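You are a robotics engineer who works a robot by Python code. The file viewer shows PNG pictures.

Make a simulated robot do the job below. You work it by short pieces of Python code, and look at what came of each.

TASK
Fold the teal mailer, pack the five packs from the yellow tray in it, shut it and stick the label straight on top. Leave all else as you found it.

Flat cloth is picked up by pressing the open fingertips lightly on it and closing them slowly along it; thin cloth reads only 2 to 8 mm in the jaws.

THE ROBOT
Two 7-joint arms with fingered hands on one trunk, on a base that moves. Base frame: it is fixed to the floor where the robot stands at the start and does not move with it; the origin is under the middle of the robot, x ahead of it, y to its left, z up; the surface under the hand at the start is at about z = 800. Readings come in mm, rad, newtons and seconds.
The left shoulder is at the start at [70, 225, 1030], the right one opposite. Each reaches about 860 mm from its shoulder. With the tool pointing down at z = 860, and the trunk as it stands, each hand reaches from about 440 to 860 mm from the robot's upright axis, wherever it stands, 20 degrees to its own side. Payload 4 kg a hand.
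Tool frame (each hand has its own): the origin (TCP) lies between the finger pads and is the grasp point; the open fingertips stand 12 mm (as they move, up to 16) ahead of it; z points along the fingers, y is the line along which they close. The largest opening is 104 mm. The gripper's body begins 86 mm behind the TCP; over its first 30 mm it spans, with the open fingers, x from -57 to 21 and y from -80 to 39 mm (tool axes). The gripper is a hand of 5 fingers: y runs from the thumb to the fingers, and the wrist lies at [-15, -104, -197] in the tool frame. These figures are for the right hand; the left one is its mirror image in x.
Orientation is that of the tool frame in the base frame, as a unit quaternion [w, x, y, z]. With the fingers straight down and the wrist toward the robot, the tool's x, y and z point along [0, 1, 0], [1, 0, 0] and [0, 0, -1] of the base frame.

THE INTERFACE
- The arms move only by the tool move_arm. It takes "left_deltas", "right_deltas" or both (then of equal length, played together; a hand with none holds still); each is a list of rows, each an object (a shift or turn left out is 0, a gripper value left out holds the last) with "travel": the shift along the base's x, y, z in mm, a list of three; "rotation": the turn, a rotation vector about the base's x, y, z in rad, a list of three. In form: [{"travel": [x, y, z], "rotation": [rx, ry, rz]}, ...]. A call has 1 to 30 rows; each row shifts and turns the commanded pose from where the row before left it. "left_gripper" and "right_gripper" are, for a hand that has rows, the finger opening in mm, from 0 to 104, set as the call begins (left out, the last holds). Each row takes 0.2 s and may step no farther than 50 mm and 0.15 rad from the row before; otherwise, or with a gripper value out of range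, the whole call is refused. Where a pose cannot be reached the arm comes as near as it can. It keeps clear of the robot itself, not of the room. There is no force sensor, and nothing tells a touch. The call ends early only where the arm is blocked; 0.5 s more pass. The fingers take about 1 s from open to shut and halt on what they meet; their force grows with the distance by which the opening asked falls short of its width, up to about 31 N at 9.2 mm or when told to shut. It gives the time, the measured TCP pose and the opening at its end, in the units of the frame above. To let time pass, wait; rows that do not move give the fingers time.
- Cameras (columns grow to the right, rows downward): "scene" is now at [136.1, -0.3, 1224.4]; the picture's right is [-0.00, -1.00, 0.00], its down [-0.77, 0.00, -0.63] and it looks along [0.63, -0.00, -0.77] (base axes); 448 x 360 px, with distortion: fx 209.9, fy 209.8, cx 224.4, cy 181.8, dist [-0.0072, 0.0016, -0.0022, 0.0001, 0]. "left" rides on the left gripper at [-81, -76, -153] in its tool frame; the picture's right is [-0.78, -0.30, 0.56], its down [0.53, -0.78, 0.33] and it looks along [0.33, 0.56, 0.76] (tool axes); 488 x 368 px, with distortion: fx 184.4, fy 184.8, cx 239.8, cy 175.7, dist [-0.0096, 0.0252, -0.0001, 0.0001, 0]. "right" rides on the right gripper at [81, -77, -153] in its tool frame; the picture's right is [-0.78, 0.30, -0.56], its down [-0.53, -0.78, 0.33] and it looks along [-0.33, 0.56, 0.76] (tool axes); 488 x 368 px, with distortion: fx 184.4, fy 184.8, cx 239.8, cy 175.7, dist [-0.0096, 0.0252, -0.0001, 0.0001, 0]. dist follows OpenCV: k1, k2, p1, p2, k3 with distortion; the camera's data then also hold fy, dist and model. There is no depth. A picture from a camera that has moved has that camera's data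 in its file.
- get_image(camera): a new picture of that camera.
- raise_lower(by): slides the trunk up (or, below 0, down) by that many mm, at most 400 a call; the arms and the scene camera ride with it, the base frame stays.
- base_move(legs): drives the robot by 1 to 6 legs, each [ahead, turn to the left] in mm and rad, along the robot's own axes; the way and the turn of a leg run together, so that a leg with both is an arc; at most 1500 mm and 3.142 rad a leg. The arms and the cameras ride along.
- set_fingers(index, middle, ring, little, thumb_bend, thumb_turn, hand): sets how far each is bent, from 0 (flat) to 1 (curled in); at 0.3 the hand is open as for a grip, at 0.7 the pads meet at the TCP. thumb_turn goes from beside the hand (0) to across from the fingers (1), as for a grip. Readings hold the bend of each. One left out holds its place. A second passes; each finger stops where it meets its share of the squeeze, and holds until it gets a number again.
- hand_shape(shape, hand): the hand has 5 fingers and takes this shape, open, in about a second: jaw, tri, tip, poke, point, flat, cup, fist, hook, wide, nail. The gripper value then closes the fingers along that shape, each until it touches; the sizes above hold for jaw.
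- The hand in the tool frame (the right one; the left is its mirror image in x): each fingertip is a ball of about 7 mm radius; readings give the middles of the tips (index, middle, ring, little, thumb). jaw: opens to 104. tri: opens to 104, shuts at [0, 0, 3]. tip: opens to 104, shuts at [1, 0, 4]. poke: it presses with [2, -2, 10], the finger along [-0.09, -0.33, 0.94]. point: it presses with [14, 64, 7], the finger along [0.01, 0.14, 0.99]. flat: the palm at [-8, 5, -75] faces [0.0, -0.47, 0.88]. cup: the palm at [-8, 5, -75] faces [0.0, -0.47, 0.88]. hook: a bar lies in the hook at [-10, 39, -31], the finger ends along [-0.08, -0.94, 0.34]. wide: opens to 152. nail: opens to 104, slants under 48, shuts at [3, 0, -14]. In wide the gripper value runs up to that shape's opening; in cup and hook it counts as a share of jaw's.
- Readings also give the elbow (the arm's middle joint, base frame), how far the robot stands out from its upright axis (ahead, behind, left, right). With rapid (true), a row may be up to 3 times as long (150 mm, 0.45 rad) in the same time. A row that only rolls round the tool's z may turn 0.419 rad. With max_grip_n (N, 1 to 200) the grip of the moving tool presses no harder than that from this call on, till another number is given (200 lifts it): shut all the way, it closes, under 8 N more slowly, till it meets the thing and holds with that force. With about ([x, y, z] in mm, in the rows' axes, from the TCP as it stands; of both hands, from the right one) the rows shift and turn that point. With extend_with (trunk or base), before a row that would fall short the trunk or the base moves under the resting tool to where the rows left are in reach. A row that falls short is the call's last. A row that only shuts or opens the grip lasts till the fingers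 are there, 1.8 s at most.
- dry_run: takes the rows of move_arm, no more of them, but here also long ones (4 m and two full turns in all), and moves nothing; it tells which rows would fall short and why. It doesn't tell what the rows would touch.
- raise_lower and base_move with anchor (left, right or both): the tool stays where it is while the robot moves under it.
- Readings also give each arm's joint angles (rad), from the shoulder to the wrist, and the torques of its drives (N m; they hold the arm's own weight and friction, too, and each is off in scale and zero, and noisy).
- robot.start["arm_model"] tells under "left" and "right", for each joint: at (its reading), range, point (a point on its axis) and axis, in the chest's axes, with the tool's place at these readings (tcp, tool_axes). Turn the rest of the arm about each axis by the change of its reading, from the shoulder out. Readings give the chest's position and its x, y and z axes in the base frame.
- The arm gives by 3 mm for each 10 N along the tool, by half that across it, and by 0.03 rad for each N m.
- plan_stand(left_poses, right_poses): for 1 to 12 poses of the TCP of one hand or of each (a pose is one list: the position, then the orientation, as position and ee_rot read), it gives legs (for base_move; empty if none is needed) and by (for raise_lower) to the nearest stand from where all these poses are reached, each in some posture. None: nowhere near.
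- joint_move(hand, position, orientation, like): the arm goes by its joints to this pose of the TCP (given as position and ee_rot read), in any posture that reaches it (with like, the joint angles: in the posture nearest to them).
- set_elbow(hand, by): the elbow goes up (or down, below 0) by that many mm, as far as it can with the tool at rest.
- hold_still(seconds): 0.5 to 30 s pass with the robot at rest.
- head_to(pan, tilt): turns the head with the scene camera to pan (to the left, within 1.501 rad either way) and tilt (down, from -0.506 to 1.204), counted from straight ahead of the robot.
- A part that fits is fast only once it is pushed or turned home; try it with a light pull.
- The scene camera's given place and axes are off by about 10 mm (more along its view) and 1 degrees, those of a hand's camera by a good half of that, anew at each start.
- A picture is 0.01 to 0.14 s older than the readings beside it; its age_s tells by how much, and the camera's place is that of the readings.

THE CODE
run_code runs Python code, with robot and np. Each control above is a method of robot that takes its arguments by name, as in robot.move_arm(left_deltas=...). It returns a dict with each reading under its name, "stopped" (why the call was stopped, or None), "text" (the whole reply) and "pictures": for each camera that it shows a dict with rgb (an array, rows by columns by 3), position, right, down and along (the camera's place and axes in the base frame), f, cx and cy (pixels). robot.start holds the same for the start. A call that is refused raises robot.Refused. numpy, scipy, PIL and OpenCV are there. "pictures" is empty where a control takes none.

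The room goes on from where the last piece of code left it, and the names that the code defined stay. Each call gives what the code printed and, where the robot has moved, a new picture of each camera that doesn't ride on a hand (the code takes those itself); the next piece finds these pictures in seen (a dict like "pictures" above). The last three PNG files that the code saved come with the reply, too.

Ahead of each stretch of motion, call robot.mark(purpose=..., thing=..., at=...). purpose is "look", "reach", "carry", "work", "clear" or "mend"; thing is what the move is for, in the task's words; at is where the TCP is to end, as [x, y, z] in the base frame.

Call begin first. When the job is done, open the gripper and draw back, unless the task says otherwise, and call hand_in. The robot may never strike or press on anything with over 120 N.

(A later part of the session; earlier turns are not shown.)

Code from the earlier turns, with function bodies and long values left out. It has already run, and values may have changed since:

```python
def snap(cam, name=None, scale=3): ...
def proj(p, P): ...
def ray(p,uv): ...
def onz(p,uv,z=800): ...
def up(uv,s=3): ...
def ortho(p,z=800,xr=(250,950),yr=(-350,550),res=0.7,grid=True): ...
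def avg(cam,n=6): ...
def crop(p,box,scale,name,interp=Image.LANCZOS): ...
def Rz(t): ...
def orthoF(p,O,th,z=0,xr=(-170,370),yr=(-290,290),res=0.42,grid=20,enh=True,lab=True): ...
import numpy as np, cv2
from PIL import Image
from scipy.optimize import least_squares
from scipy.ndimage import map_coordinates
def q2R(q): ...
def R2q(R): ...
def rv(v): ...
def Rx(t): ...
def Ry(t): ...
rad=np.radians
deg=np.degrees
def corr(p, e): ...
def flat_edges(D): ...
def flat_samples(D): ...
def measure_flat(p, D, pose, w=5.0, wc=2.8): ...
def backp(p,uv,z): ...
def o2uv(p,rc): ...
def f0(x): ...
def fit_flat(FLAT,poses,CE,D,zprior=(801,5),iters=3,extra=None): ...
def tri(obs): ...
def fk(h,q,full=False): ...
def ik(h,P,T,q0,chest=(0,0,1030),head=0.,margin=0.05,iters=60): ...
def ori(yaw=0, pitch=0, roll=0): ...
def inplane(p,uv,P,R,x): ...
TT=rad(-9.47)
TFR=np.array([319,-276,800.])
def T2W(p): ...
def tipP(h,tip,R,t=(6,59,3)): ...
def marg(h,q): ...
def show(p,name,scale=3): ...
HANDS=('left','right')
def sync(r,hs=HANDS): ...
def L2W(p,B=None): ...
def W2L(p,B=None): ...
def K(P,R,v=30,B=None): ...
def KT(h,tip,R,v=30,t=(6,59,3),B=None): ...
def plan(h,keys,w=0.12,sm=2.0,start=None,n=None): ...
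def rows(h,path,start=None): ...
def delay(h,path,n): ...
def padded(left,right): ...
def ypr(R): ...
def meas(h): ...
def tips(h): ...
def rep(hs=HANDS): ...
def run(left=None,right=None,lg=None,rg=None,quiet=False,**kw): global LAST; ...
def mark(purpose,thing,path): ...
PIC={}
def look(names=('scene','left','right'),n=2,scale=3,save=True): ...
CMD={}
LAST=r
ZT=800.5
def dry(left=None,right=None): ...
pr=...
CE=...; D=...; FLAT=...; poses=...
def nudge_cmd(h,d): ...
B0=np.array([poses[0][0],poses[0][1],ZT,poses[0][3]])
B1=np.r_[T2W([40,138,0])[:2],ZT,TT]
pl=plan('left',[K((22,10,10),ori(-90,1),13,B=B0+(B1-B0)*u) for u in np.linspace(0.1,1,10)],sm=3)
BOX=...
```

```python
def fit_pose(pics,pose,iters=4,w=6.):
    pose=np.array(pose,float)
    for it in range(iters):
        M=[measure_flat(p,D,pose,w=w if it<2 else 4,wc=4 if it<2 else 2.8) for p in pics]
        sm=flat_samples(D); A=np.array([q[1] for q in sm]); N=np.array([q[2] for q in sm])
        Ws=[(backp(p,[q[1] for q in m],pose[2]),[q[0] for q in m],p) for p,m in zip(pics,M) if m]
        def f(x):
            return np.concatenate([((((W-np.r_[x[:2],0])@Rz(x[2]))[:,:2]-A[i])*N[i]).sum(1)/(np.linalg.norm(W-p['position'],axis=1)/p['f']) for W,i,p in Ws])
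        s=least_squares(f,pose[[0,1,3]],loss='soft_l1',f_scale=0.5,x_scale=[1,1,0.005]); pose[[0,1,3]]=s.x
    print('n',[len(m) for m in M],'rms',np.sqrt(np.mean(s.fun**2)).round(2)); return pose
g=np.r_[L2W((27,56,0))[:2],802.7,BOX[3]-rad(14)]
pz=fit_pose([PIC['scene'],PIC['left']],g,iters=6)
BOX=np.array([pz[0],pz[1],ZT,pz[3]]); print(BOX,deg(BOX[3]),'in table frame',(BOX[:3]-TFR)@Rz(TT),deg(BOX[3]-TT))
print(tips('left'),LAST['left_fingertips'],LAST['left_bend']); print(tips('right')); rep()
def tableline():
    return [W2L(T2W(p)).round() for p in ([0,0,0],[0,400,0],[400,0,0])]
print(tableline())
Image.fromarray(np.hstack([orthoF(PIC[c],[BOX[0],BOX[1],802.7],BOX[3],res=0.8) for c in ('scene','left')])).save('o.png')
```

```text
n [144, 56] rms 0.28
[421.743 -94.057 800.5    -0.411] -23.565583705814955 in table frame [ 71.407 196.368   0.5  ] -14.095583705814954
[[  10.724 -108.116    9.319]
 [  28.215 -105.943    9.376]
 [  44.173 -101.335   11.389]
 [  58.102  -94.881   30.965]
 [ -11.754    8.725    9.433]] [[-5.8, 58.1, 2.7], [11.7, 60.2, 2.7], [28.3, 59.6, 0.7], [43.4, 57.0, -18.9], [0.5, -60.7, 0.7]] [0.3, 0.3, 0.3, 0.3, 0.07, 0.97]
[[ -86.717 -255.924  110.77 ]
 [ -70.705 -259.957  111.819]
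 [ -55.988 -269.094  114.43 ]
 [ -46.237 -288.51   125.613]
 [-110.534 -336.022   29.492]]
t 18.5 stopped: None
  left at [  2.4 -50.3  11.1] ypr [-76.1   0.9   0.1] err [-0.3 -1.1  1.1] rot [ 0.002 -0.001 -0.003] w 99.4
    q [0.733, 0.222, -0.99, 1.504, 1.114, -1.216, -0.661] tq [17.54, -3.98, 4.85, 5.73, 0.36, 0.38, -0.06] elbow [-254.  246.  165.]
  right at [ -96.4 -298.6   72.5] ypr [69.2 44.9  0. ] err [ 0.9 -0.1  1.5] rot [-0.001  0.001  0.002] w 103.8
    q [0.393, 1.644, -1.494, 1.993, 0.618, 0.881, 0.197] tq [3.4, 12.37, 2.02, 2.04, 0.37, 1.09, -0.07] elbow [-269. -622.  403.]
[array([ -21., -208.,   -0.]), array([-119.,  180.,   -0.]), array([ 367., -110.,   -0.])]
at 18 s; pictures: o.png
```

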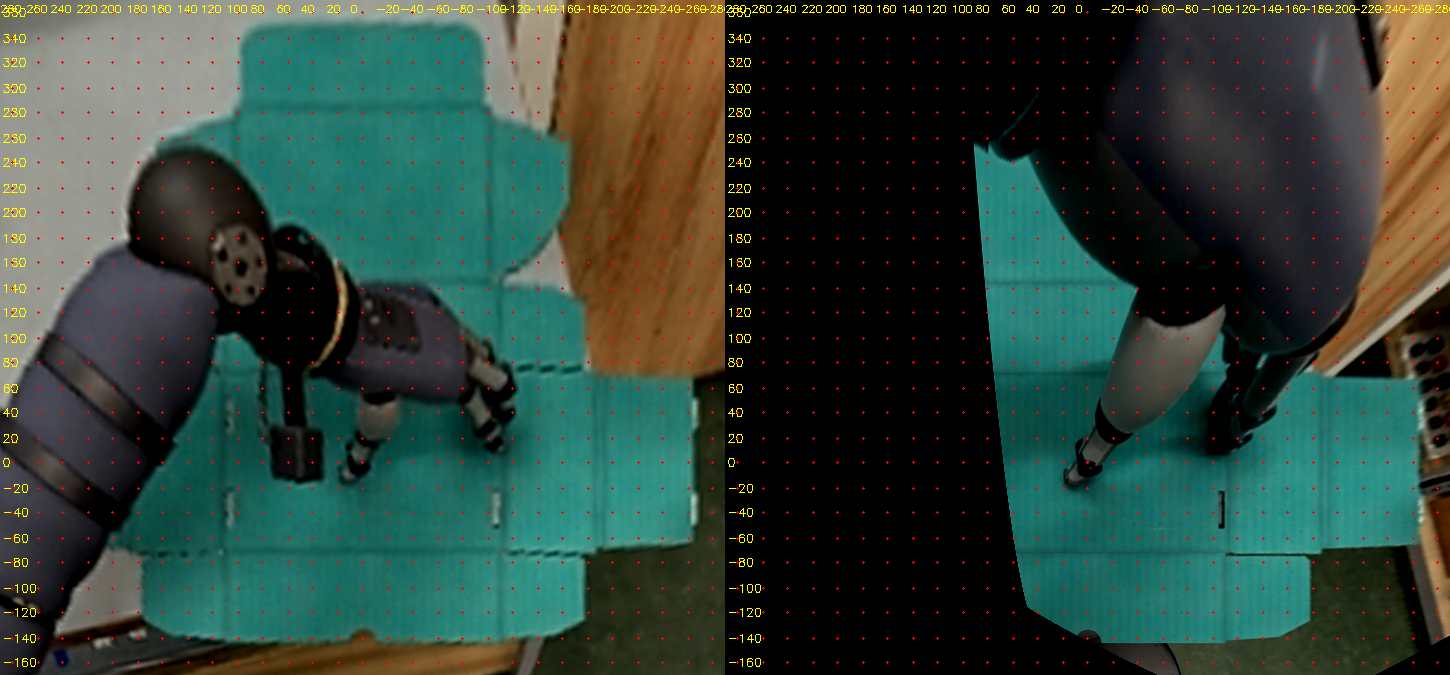

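```python
lib4=r'''
hx,hy,wy=71.4,112.6,109.7; xf=-hx-73.3; xb=hx+73.0; xl=xb+139.3; xt=xl+67.4; yo=hy+73.3; ys=yo+7.0; yi=ys+71.0; ye=wy+67.6; ly=101.6; yw=ly+64.3; ty=97.7; TH=2.3
PAN={}
def _p(n,par,pt,ax,poly): PAN[n]=(par,np.array([pt[0],pt[1],TH/2]),np.array([ax[0],ax[1],0.]),np.array(poly,np.float32))
_p('base',None,(0,0),(1,0),[(-hx,-hy),(hx,-hy),(hx,hy),(-hx,hy)])
_p('F','base',(-hx,0),(0,1),[(-hx,-wy),(-hx,wy),(xf,wy),(xf,10),(xf+8,6),(xf+8,-6),(xf,-10),(xf,-wy)])
_p('B','base',(hx,0),(0,-1),[(hx,-wy),(hx,wy),(xb,wy),(xb,-wy)])
_p('lid','B',(xb,0),(0,-1),[(xb,-ly),(xb,ly),(xl,ly),(xl,-ly)])
_p('tuck','lid',(xl,0),(0,-1),[(xl,-ty),(xl,ty),(xt-20,ty),(xt-6,ty-6),(xt,ty-20),(xt,20-ty),(xt-6,6-ty),(xt-20,-ty)])
for s_,c_ in ((1,'L'),(-1,'R')):
    m_=lambda q:[(a,s_*b) for a,b in q]
    ear_=[(hx+2.5,wy),(hx+2.5,ye-4),(hx+6,ye),(hx+55,ye),(hx+68,ye-26),(hx+70.5,wy)]
    _p('eF'+c_,'F',(0,s_*wy),(s_,0),m_([(-a,b) for a,b in ear_])); _p('eB'+c_,'B',(0,s_*wy),(s_,0),m_(ear_))
    _p('w'+c_,'lid',(0,s_*ly),(s_,0),m_([(xb+3,ly),(xb+7,ly+15),(xb+17,ly+30),(xb+35,ly+48),(xb+60,yw),(xb+110,yw),(xl-7,ly)]))
    _p('o'+c_,'base',(0,s_*hy),(s_,0),m_([(-hx,hy),(hx,hy),(hx,yo),(-hx,yo)]))
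    _p('s'+c_,'o'+c_,(0,s_*yo),(s_,0),m_([(-69.3,yo),(69.3,yo),(69.3,ys),(-69.3,ys)]))
    _p('i'+c_,'s'+c_,(0,s_*ys),(s_,0),m_([(-69.3,ys),(69.3,ys),(66,yi),(-66,yi)]))
def frames(A):
    T={}
    for n,(par,pt,ax,poly) in PAN.items():
        if par is None: T[n]=(np.eye(3),np.zeros(3)); continue
        Rp,tp=T[par]; R=rv(ax*rad(A.get(n,0))); T[n]=(Rp@R,Rp@(pt-R@pt)+tp)
    return T
def ppt(A,n,xy,z=TH/2):
    R,t=frames(A)[n]; return R@np.array([xy[0],xy[1],z])+t
def polys(A):
    T=frames(A); return {n:np.c_[PAN[n][3],np.full(len(PAN[n][3]),TH/2)]@T[n][0].T+T[n][1] for n in PAN}
JAW=np.array([[6,58.5,3],[-11,59.3,4.3],[-28,59.6,0.3],[-43,57,-19],[0,-59.5,2.2]])
SHUT=np.array([[6,7,4],[-11,7,4],[-27,8,0],[-42,10,-12],[0,-8,3.]])
def jaw(w,h='right'):
    t=SHUT+(JAW-SHUT)*w/104; return t*([1,1,1] if h=='right' else [-1,1,1])
def spheres(h,tp):
    s=np.array([1,1,1] if h=='right' else [-1,1,1.]); tp=np.array(tp,float)*s; S=[]
    for k,(m,L) in enumerate((((12,27,-70),86),((-8,30,-70),90),((-27,28,-71),86),((-45,22,-77),72))):
        m=np.array(m,float); d=tp[k]-m; l=np.linalg.norm(d); n=np.cross([1,0,0],d); n=-n/np.linalg.norm(n)
        b=np.sqrt(max(0,L*L-l*l))/2*0.8; pip=m+d*0.53+n*b; dip=m+d*0.83+n*b*0.55
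        S+=[(tp[k],7,'tip%d'%k),(dip,8.5,'dip%d'%k),((dip+pip)/2,8,'mid%d'%k),(pip,10,'pip%d'%k),(pip*.67+m*.33,9,'ph%d'%k),(pip*.33+m*.67,9.5,'ph%d'%k),(m,11,'mcp%d'%k)]
    c=np.array([0,-21,-82.]); d=tp[4]-c; l=np.linalg.norm(d); n=np.cross([1,0,0],d); n/=np.linalg.norm(n); b=np.sqrt(max(0,94**2-l*l))/2*0.8
    mc=c+d*0.5+n*b; ip=c+d*0.83+n*b*0.5
    S+=[(tp[4],7.5,'tip4'),(ip,9.5,'tip_ip'),((ip+mc)/2,8.5,'tph'),(mc,12,'tmcp'),((mc+c)/2,17,'thenar'),(c,18,'cmc')]
    for y,z,x0,x1 in ((14,-82,7,-41),(-6,-96,5,-38),(-26,-108,0,-32)):
        for x in np.linspace(x0,x1,3): S.append((np.array([x,y,z]),17,'palm'))
    S+=[(np.array([-15,-50,-125.]),32,'cuff'),(np.array([-15,-75,-158.]),34,'cuff'),(np.array([-15,-104,-197.]),44,'wrist'),(np.array([86,-84,-163.]),27,'cam'),(np.array([50,-86,-168.]),13,'bracket')]
    return np.array([q[0] for q in S])*s,np.array([q[1] for q in S],float),[q[2] for q in S]
def hs(h,P,R,tp):
    C,r,n=spheres(h,tp); return C@R.T+P,r,n
def pdist(C,r,A,n,T=None):
    R,t=(T or frames(A))[n]; Q=(C-t)@R; poly=PAN[n][3]
    din=np.array([max(0,-cv2.pointPolygonTest(poly,(float(q[0]),float(q[1])),True)) for q in Q])
    return np.hypot(din,Q[:,2]-TH/2)-TH/2-r
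def tdist(C,r,B=None):
    Q=(np.array([L2W(c,B) for c in C])-TFR)@Rz(TT); lo=np.array([0,0,-25]); hi=np.array([660,810,0.5])
    return np.linalg.norm(np.maximum(0,np.maximum(lo-Q,Q-hi)),axis=1)-r
def toL(P,R): return W2L(P),Rz(-BOX[3])@R
def near(h,P,R,tp,A,lim=8,skip=(),other=None):
    C,r,nm=hs(h,P,R,tp); T=frames(A); out=[]
    for n in PAN:
        if n in skip: continue
        d=pdist(C,r,A,n,T); i=d.argmin()
        if d[i]<lim: out.append('%s~%s %.0f'%(n,nm[i],d[i]))
    d=tdist(C,r); i=d.argmin()
    if d[i]<lim: out.append('TABLE~%s %.0f'%(nm[i],d[i]))
    if other is not None:
        C2,r2,n2=other; d=np.linalg.norm(C[:,None]-C2[None],axis=2)-r[:,None]-r2[None]; i,j=np.unravel_index(d.argmin(),d.shape)
        if d[i,j]<lim+22: out.append('HAND %s~%s %.0f'%(nm[i],n2[j],d[i,j]))
    return out
def cur(h): return hs(h,*toL(*meas(h)),LAST[h+'_fingertips'])
def overlay(p,A,name=None,scale=3,box=None,hands=(),only=None,col=(255,60,60),pts=()):
    im=np.array(Image.fromarray(p['rgb']).resize((p['rgb'].shape[1]*scale,p['rgb'].shape[0]*scale),Image.BICUBIC))
    f=lambda P:(proj(p,P@Rz(BOX[3]).T+BOX[:3])+0.5)*scale-0.5
    for n,q in (polys(A).items() if A is not None else ()):
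        if only and n not in only: continue
        for a,b in zip(q,np.roll(q,-1,0)):
            uv=f(np.linspace(a,b,max(2,int(np.linalg.norm(a-b)/4))))
            for u in uv:
                if np.isfinite(u).all() and abs(u).max()<5000: cv2.circle(im,(int(round(u[0])),int(round(u[1]))),1,col,-1)
    for h in hands:
        C,r,_=cur(h); uv=f(C); dd=((C@Rz(BOX[3]).T+BOX[:3])-p['position'])@p['along']
        for u,rr,z in zip(uv,r,dd):
            if np.isfinite(u).all() and z>40: cv2.circle(im,(int(u[0]),int(u[1])),int(rr/z*p['f']*scale),(255,255,0),1)
    for q in pts:
        u=f(np.array(q,float)); cv2.drawMarker(im,(int(u[0]),int(u[1])),(255,255,0),cv2.MARKER_CROSS,12,1)
    if box: im=im[box[1]*scale:box[3]*scale,box[0]*scale:box[2]*scale]
    if name: Image.fromarray(im).save(name+'.png')
    return im
'''
open('lib4.py','w').write(lib4); exec(lib4)
A={}
overlay(PIC['scene'],A,'a',6,(150,100,448,290),hands=HANDS)
overlay(PIC['right'],A,'b',7,(130,50,290,260),hands=('left',));
```

```text
at 18 s; pictures: a.png, b.png
```

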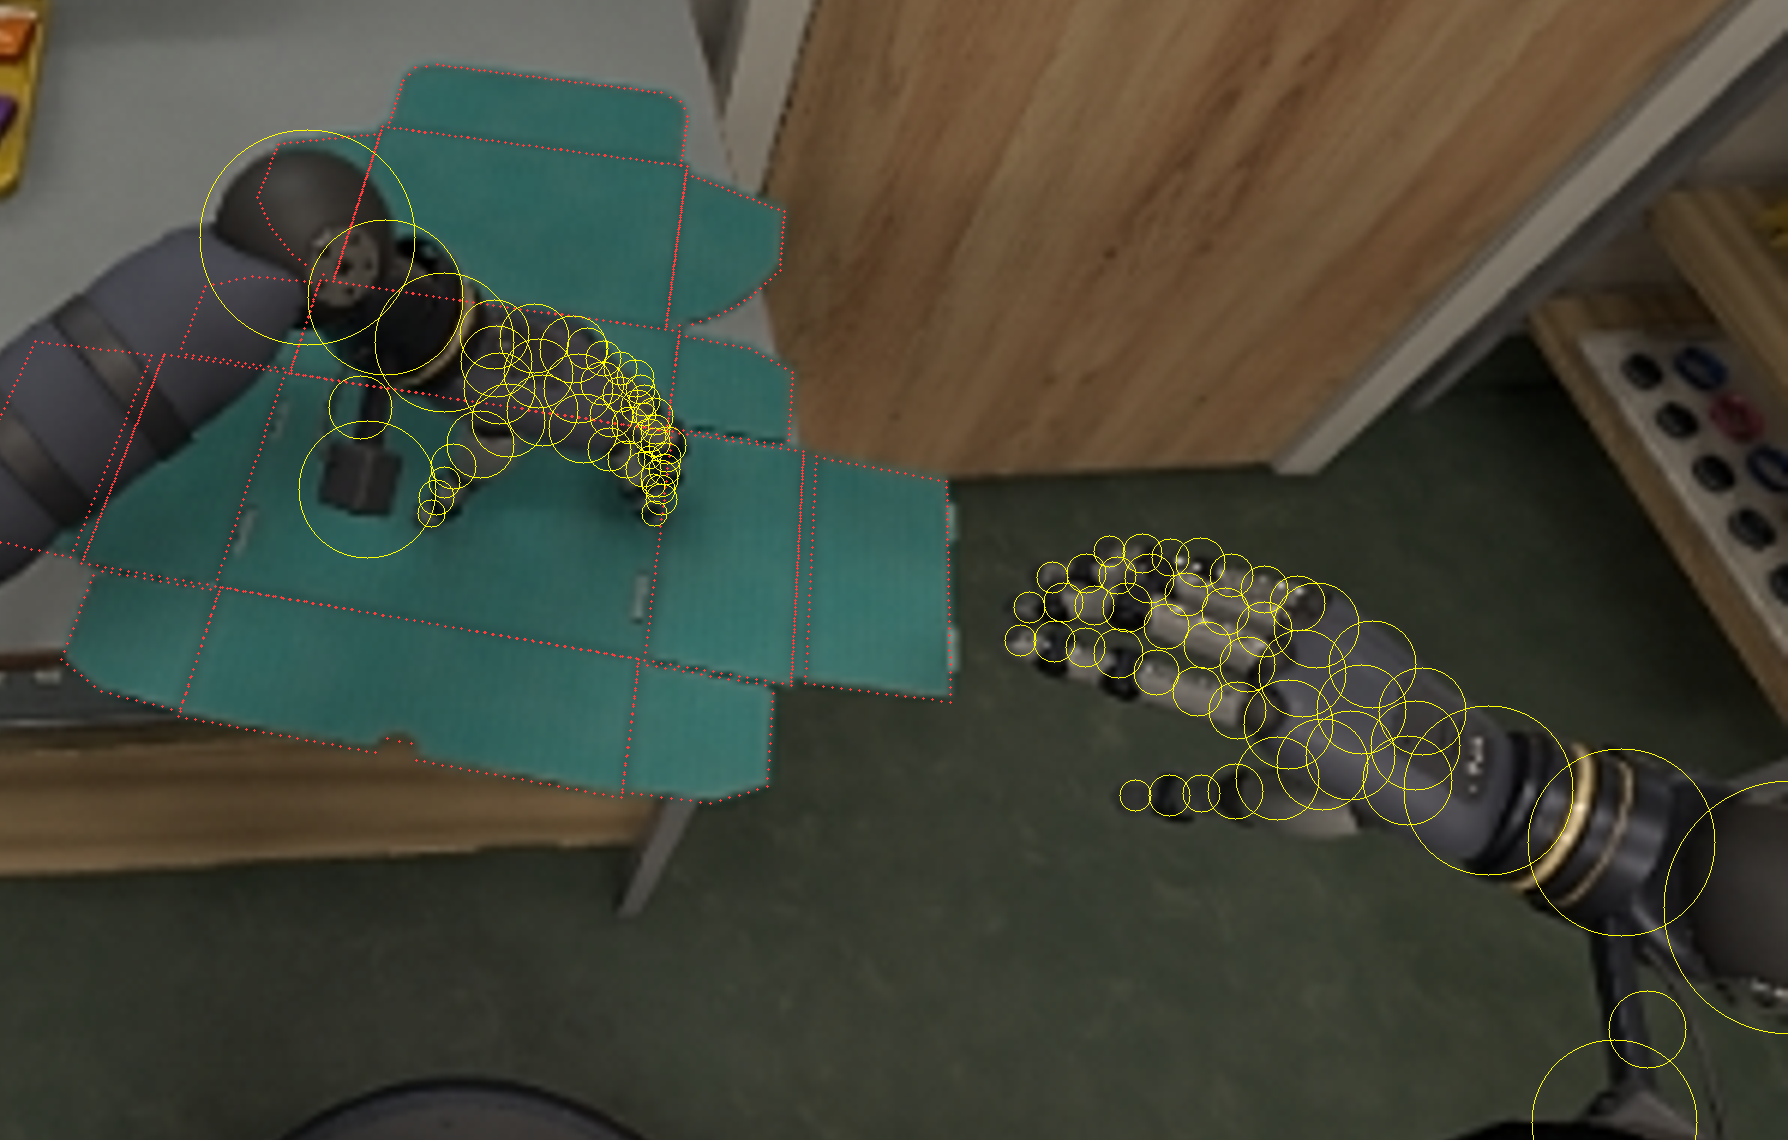

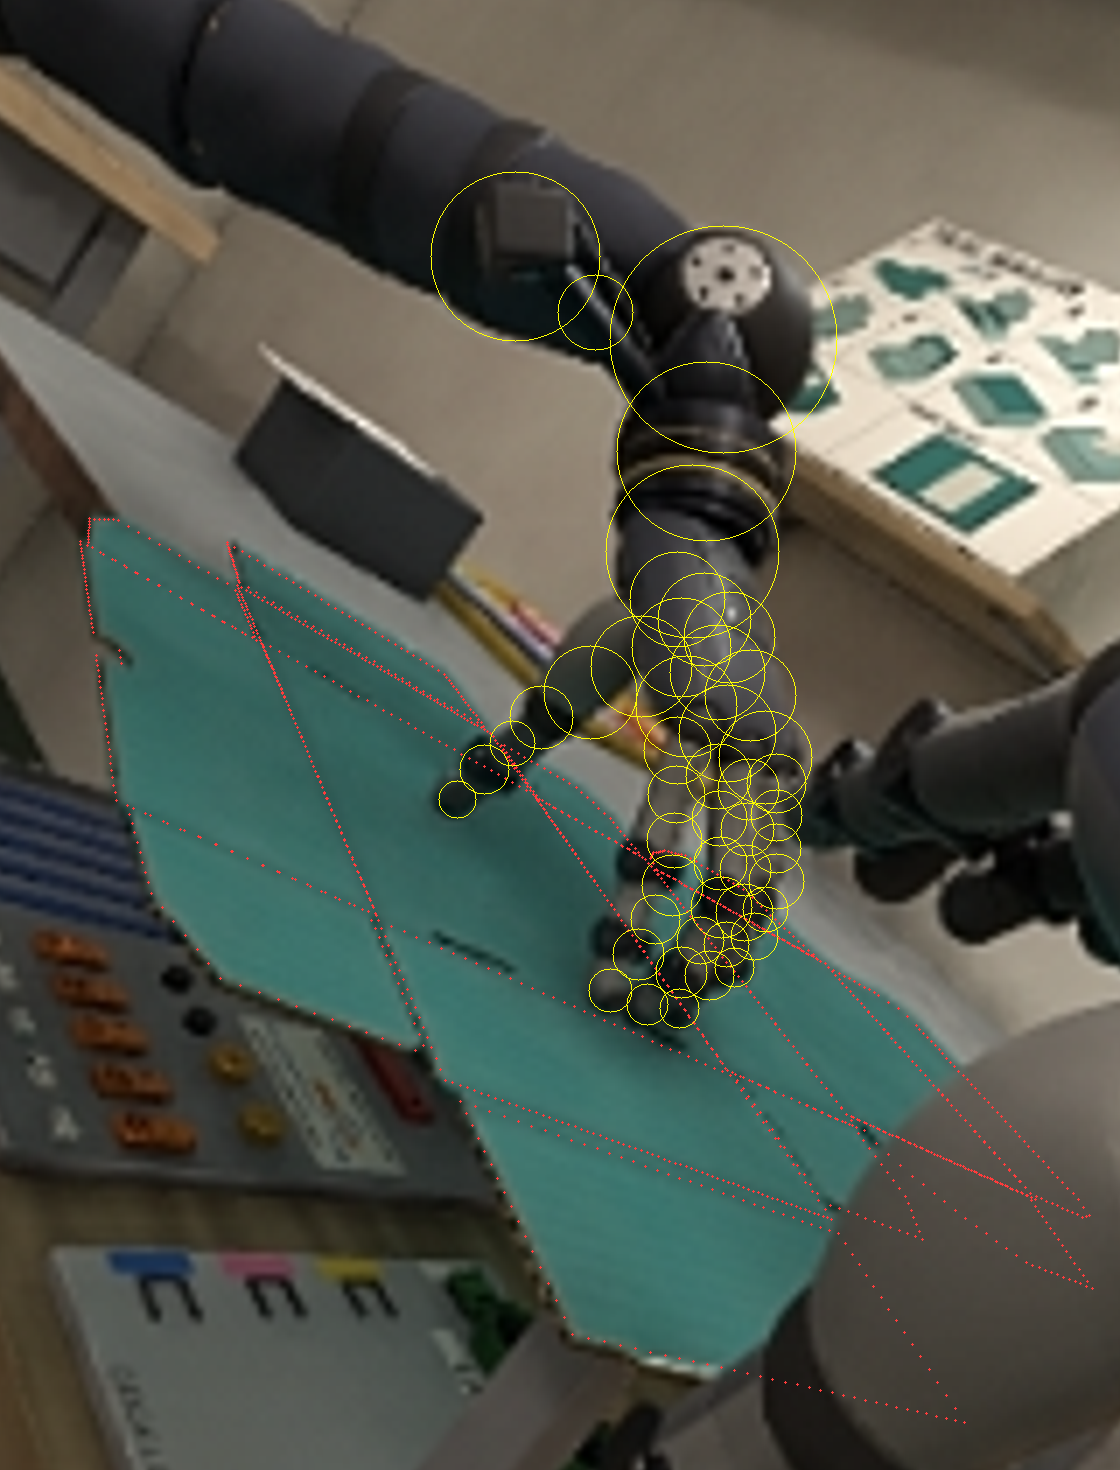

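```python
lib4=lib4.replace("(((12,27,-70),86)","(((17,27,-70),86)").replace("c=np.array([0,-21,-82.])","c=np.array([2,-27,-85.])").replace("-163.]),27,'cam'","-163.]),24,'cam'")
open('lib4.py','w').write(lib4); exec(lib4)
def touch(h,R,tp,A,n,xy,lead,side=-1,gap=0.,use=(0,1,2,3)):
    # hand pose with finger 'lead' over the flat point xy of panel n, the first of the tips in 'use' touching (side -1: outer face)
    Rp,t=frames(A)[n]; nrm=Rp[:,2]*side; X=Rp@np.array([xy[0],xy[1],TH/2])+t
    P=X-R@tp[lead]; s=min(((R@tp[k]+P)-X)@nrm for k in use)
    return P+nrm*(7+TH/2+gap-s)
def report(h,path,tp,Af,other=None,lim=8,skip=(),step=1):
    for i,(P,R) in list(enumerate(path))[::step]:
        Pl,Rl=toL(P,R); o=near(h,Pl,Rl,tp,Af(i) if callable(Af) else Af,lim,skip,other)
        if o: print(i,Pl.round(),o)
tpR=jaw(104); OL=cur('left')
R=ori(62,78); seq=[]
for ph in (0,15,30,45,60,75,90,100,112,120,130):
    a=dict(A,F=ph); P=touch('right',R,tpR,a,'F',(-hx-52,-45),2)
    C,r,nm=hs('right',P,R,tpR); d=pdist(C,r,a,'F'); o=np.argsort(d)[:3]
    print(ph,P.round(),[(nm[i],round(d[i])) for i in o],near('right',P,R,tpR,a,12,('F',),OL),'| L',near('left',*toL(*meas('left')),LAST['left_fingertips'],a,10,('base','oR')))
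```

```text
0 [-154.  -43.  -67.] [('pip2', -8), ('dip1', -6), ('mid2', -5)] ['eFR~pip3 3'] | L ['TABLE~tip4 2']
15 [-155.  -43.  -54.] [('dip2', -2), ('pip2', -2), ('dip3', -1)] ['eFR~pip3 6'] | L ['TABLE~tip4 2']
30 [-153.  -43.  -41.] [('tip3', 0), ('dip3', 0), ('dip2', 1)] ['eFR~pip3 9'] | L ['TABLE~tip4 2']
45 [-147.  -43.  -29.] [('tip3', 0), ('dip3', 2), ('dip2', 4)] ['eFR~pip3 11'] | L ['TABLE~tip4 2']
60 [-139.  -43.  -18.] [('tip3', 0), ('dip3', 3), ('tip2', 4)] [] | L ['TABLE~tip4 2']
75 [-128.  -43.  -10.] [('tip3', 0), ('dip3', 4), ('tip2', 4)] [] | L ['TABLE~tip4 2']
90 [-114.  -43.   -5.] [('tip3', 0), ('tip2', 4), ('dip3', 4)] [] | L ['TABLE~tip4 2']
100 [-105.  -43.   -4.] [('tip3', 0), ('tip2', 4), ('dip3', 4)] [] | L ['TABLE~tip4 2']
112 [-93. -43.  -5.] [('tip3', 0), ('tip2', 3), ('dip3', 4)] ['eFR~palm 12'] | L ['TABLE~tip4 2']
120 [-86. -43.  -7.] [('tip3', 0), ('tip2', 3), ('dip3', 4)] ['eFR~palm 6', 'oR~palm 8'] | L ['TABLE~tip4 2']
130 [-77. -43. -11.] [('tip3', 0), ('tip2', 2), ('dip3', 4)] ['base~palm 9', 'eFR~palm -2', 'oR~palm -2', 'HAND tip3~mcp0 30'] | L ['F~tmcp 3', 'TABLE~tip4 2']
at 18 s; pictures: none, as the robot has not moved
```

```python
def touch(h,R,tp,A,n,xy,lead,side=-1,gap=0.,parts=('tip','dip','mid','pip'),thumb=False):
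    T=frames(A); Rp,t=T[n]; nrm=Rp[:,2]*side; X=Rp@np.array([xy[0],xy[1],TH/2])+t
    C,r,nm=hs(h,np.zeros(3),R,tp); isth=np.array([q in('tip4','tip_ip','tph','tmcp') for q in nm])
    m=isth if thumb else np.array([q[:3] in parts for q in nm])&~isth
    P=X-R@np.array(tp[lead]); s=70.
    for it in range(60):
        d=pdist(C[m]+P+nrm*s,r[m],A,n,T).min()
        if abs(d)<0.02: break
        s-=d
    return P+nrm*(s+gap)
def Ff(ph,gap=0,v=11):
    R=ori(np.interp(ph,[0,115],[48,52]),np.interp(ph,[0,40,115],[80,76,58]))
    return touch('right',R,tpR,dict(A,F=ph),'F',(-hx-52,-35),2,gap=gap),R
for ph in (0,15,30,45,60,75,90,100,115,125):
    a=dict(A,F=ph); P,R=Ff(ph)
    C,r,nm=hs('right',P,R,tpR); d=pdist(C,r,a,'F'); o=np.argsort(d)[:3]
    print(ph,P.round(),[(nm[i],round(d[i])) for i in o],near('right',P,R,tpR,a,12,('F',),OL))
P0,R0_=Ff(0,10)
pa=plan('right',[KT('right',(-185,-190,60),ori(56,62),30),K(P0+[-45,-35,5],R0_,30),K(P0+[-8,-6,0],R0_,20),K(*Ff(0),10)]+[K(*Ff(ph),11) for ph in np.linspace(8,115,14)])
report('right',pa[:14],tpR,A,OL,14); print(len(pa)); dry(right=pa)
```

```text
0 [-151.  -24.  -73.] [('pip2', 0), ('dip1', 0), ('dip2', 1)] []
15 [-154.  -26.  -55.] [('dip2', 0), ('mid2', 2), ('dip1', 2)] []
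30 [-151.  -27.  -39.] [('dip2', 0), ('tip3', 0), ('tip2', 1)] []
45 [-146.  -29.  -26.] [('tip3', 0), ('tip2', 1), ('dip2', 2)] []
60 [-140.  -32.  -15.] [('tip3', 0), ('tip2', 1), ('dip3', 4)] []
75 [-130.  -35.   -6.] [('tip3', 0), ('tip2', 1), ('dip3', 5)] []
90 [-118.  -38.   -0.] [('tip3', 0), ('tip2', 0), ('dip3', 6)] []
100 [-110.  -40.    1.] [('tip2', 0), ('tip3', 1), ('dip3', 7)] []
115 [-98. -43.   1.] [('tip2', 0), ('tip3', 3), ('tip1', 9)] []
125 [-90. -43.  -2.] [('tip2', 0), ('tip3', 4), ('tip1', 8)] ['HAND tip2~thenar 29']
9 [-197. -111.  -49.] ['F~tip2 14']
13 [-167.  -36.  -81.] ['F~dip2 10']
27
dry 27 rows: every row is in reach
at 18 s; pictures: scene
```

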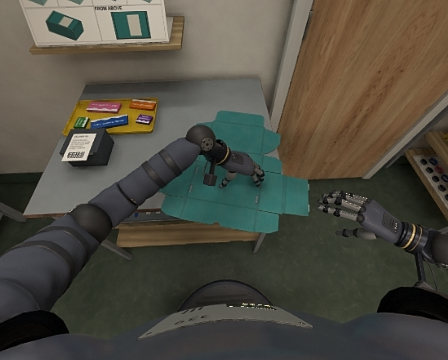

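```python
mark("work","teal mailer, front wall",pa)
run(right=pa); look()
a=dict(A,F=115)
overlay(PIC['left'],a,'left'); overlay(PIC['right'],a,'right'); overlay(PIC['scene'],a,'scene',6,(140,90,360,280));
```

```text
t 24.4 stopped: None
  right at [-99.9 -41.9   2.8] ypr [52.5 58.  -0.1] err [-1.5  1.   1.5] rot [-0.002 -0.001  0.009] w 103.9
    q [0.236, 0.803, -1.426, 1.897, 1.346, 0.801, -0.862] tq [8.21, 5.23, 2.75, 5.19, -0.07, 1.25, 0.12] elbow [-234. -501.  161.]
at 26 s; pictures: scene, left.png, right.png, scene.png
```

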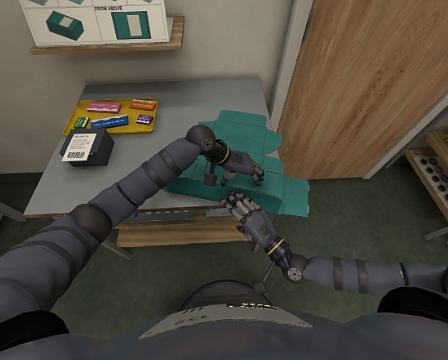

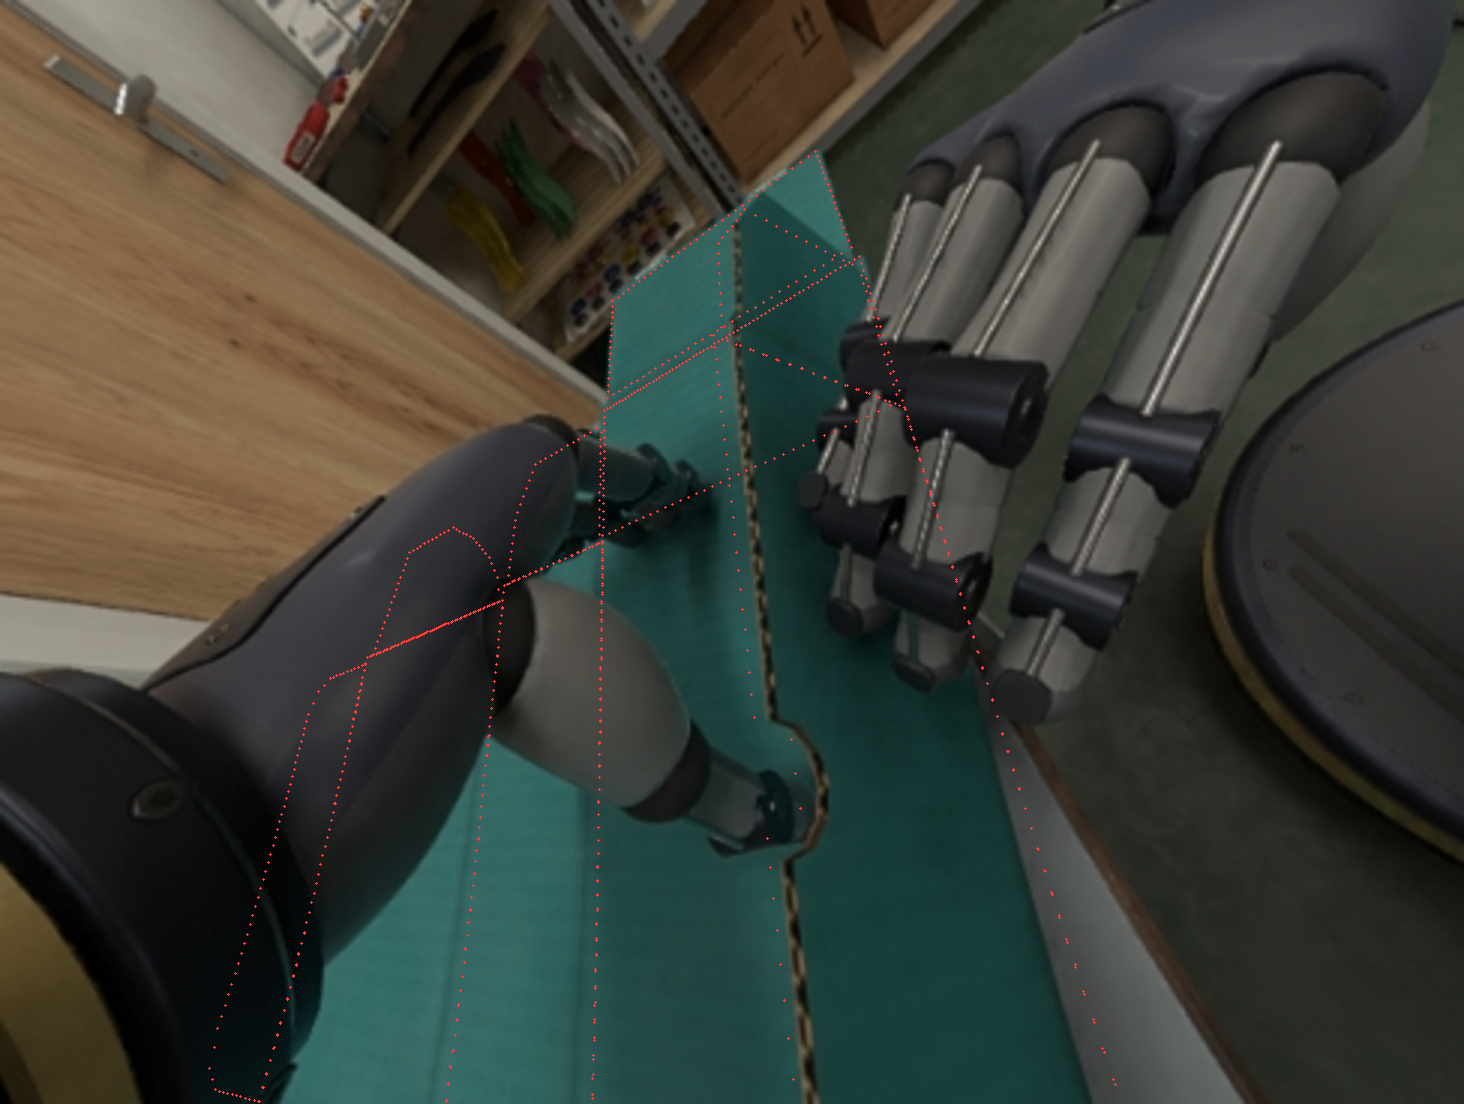

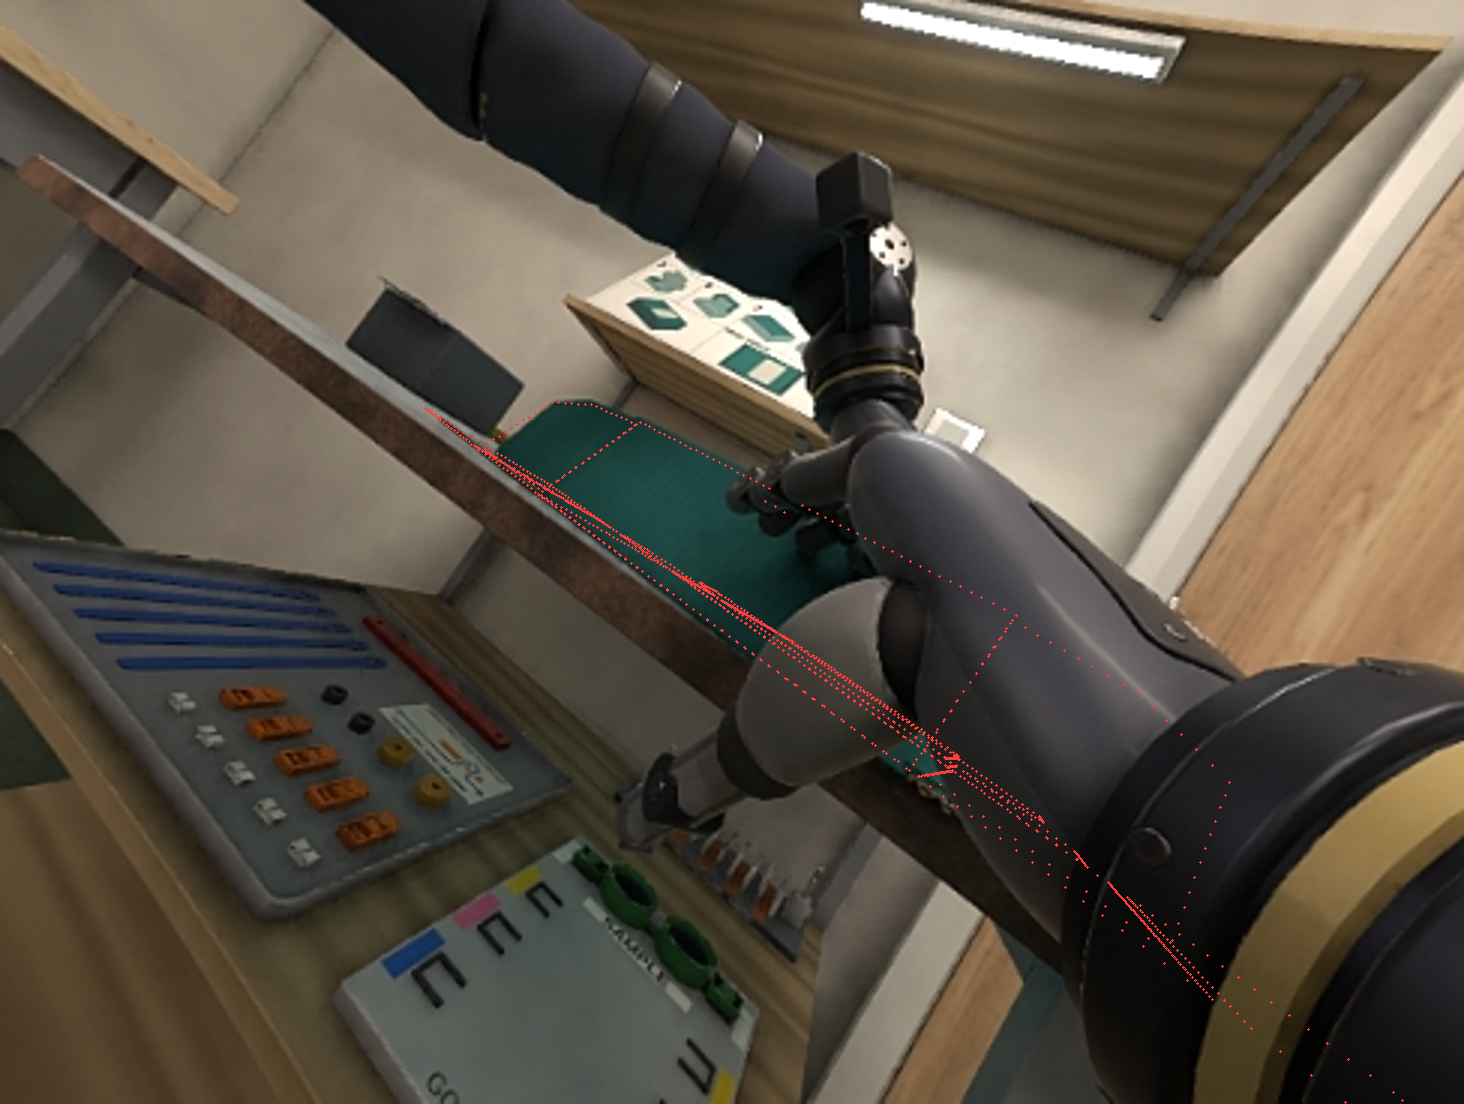

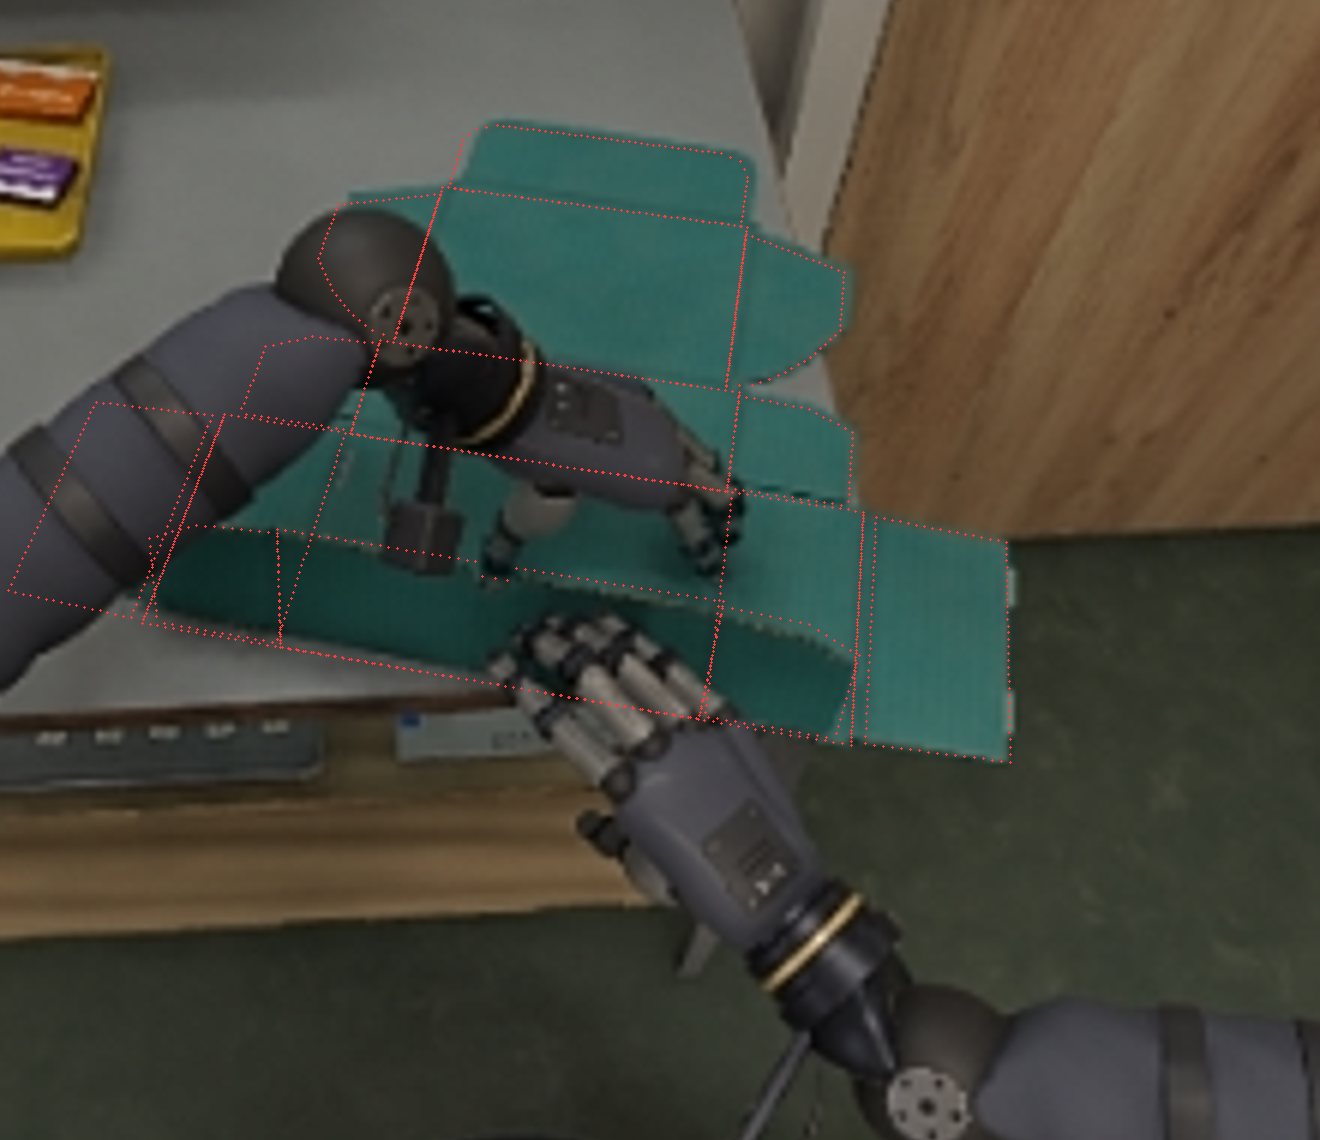

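```python
FREE={'F':[((xf,15),(xf,wy)),((xf,-15),(xf,-wy))]}
for s_,c_ in ((1,'L'),(-1,'R')):
    for e_,g_ in (('eF',-1),('eB',1)):
        q_=PAN[e_+c_][3]; FREE[e_+c_]=[(q_[i],q_[i+1]) for i in (2,3,4)]
    q_=PAN['w'+c_][3]; FREE['w'+c_]=[(q_[i],q_[i+1]) for i in range(6)]
    q_=PAN['o'+c_][3]; FREE['o'+c_]=[(q_[1],q_[2]),(q_[3],q_[0])]
    q_=PAN['i'+c_][3]; FREE['i'+c_]=[(q_[1],q_[2]),(q_[2],q_[3]),(q_[3],q_[0])]
q_=PAN['tuck'][3]; FREE['tuck']=[(q_[i],q_[(i+1)%8]) for i in range(1,8)]
def scan(p,A,n,lo,hi,edges=None,top=3):
    im=p['rgb'].astype(float); br=(im[...,0]-im[...,1])/(im[...,0]+im[...,1]+10); out=[]
    an=np.arange(lo,hi,0.5)
    for a in an:
        T=frames(dict(A,**{n:a})); vs=[]
        for m in (edges or [n]):
            for e0,e1 in FREE[m]:
                k=max(3,int(np.linalg.norm(np.array(e1)-e0)/2)); Q=np.c_[np.linspace(e0,e1,k),np.full(k,TH/2)]@T[m][0].T+T[m][1]
                uv=proj(p,Q@Rz(BOX[3]).T+BOX[:3]); uv=np.nan_to_num(uv,nan=-9); vs.append(map_coordinates(br,[uv[:,1],uv[:,0]],order=1,cval=-0.2))
        out.append(np.concatenate(vs).mean())
    out=np.array(out); rid=out-np.maximum(np.roll(out,7),np.roll(out,-7)); rid[:7]=-1; rid[-7:]=-1
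    pk=[i for i in range(1,len(an)-1) if rid[i]>=rid[i-1] and rid[i]>rid[i+1]]; pk.sort(key=lambda i:-rid[i])
    return [(float(an[i]),round(float(rid[i]),3)) for i in pk[:top]]
print('held',scan(PIC['left'],A,'F',60,140))
pa=plan('right',[K(*Ff(ph),12) for ph in (100,85,70)])
run(right=pa); look()
print('free',scan(PIC['left'],A,'F',50,140))
```

```text
held [(110.0, 0.119), (75.0, 0.006), (74.0, 0.006)]
t 29.6 stopped: None
  right at [-133.   -33.5   -8. ] ypr [50.7 68.7  0.1] err [0.3 0.5 0.6] rot [0.    0.002 0.004] w 103.9
    q [0.175, 0.681, -1.489, 1.707, 1.094, 1.065, -0.73] tq [4.73, 3.13, 1.31, 6.38, -0.23, 0.66, -0.12] elbow [-253. -474.  137.]
free [(69.5, 0.043), (62.0, 0.004), (78.5, 0.004)]
at 31 s; pictures: scene, scene.png, left.png, right.png
```

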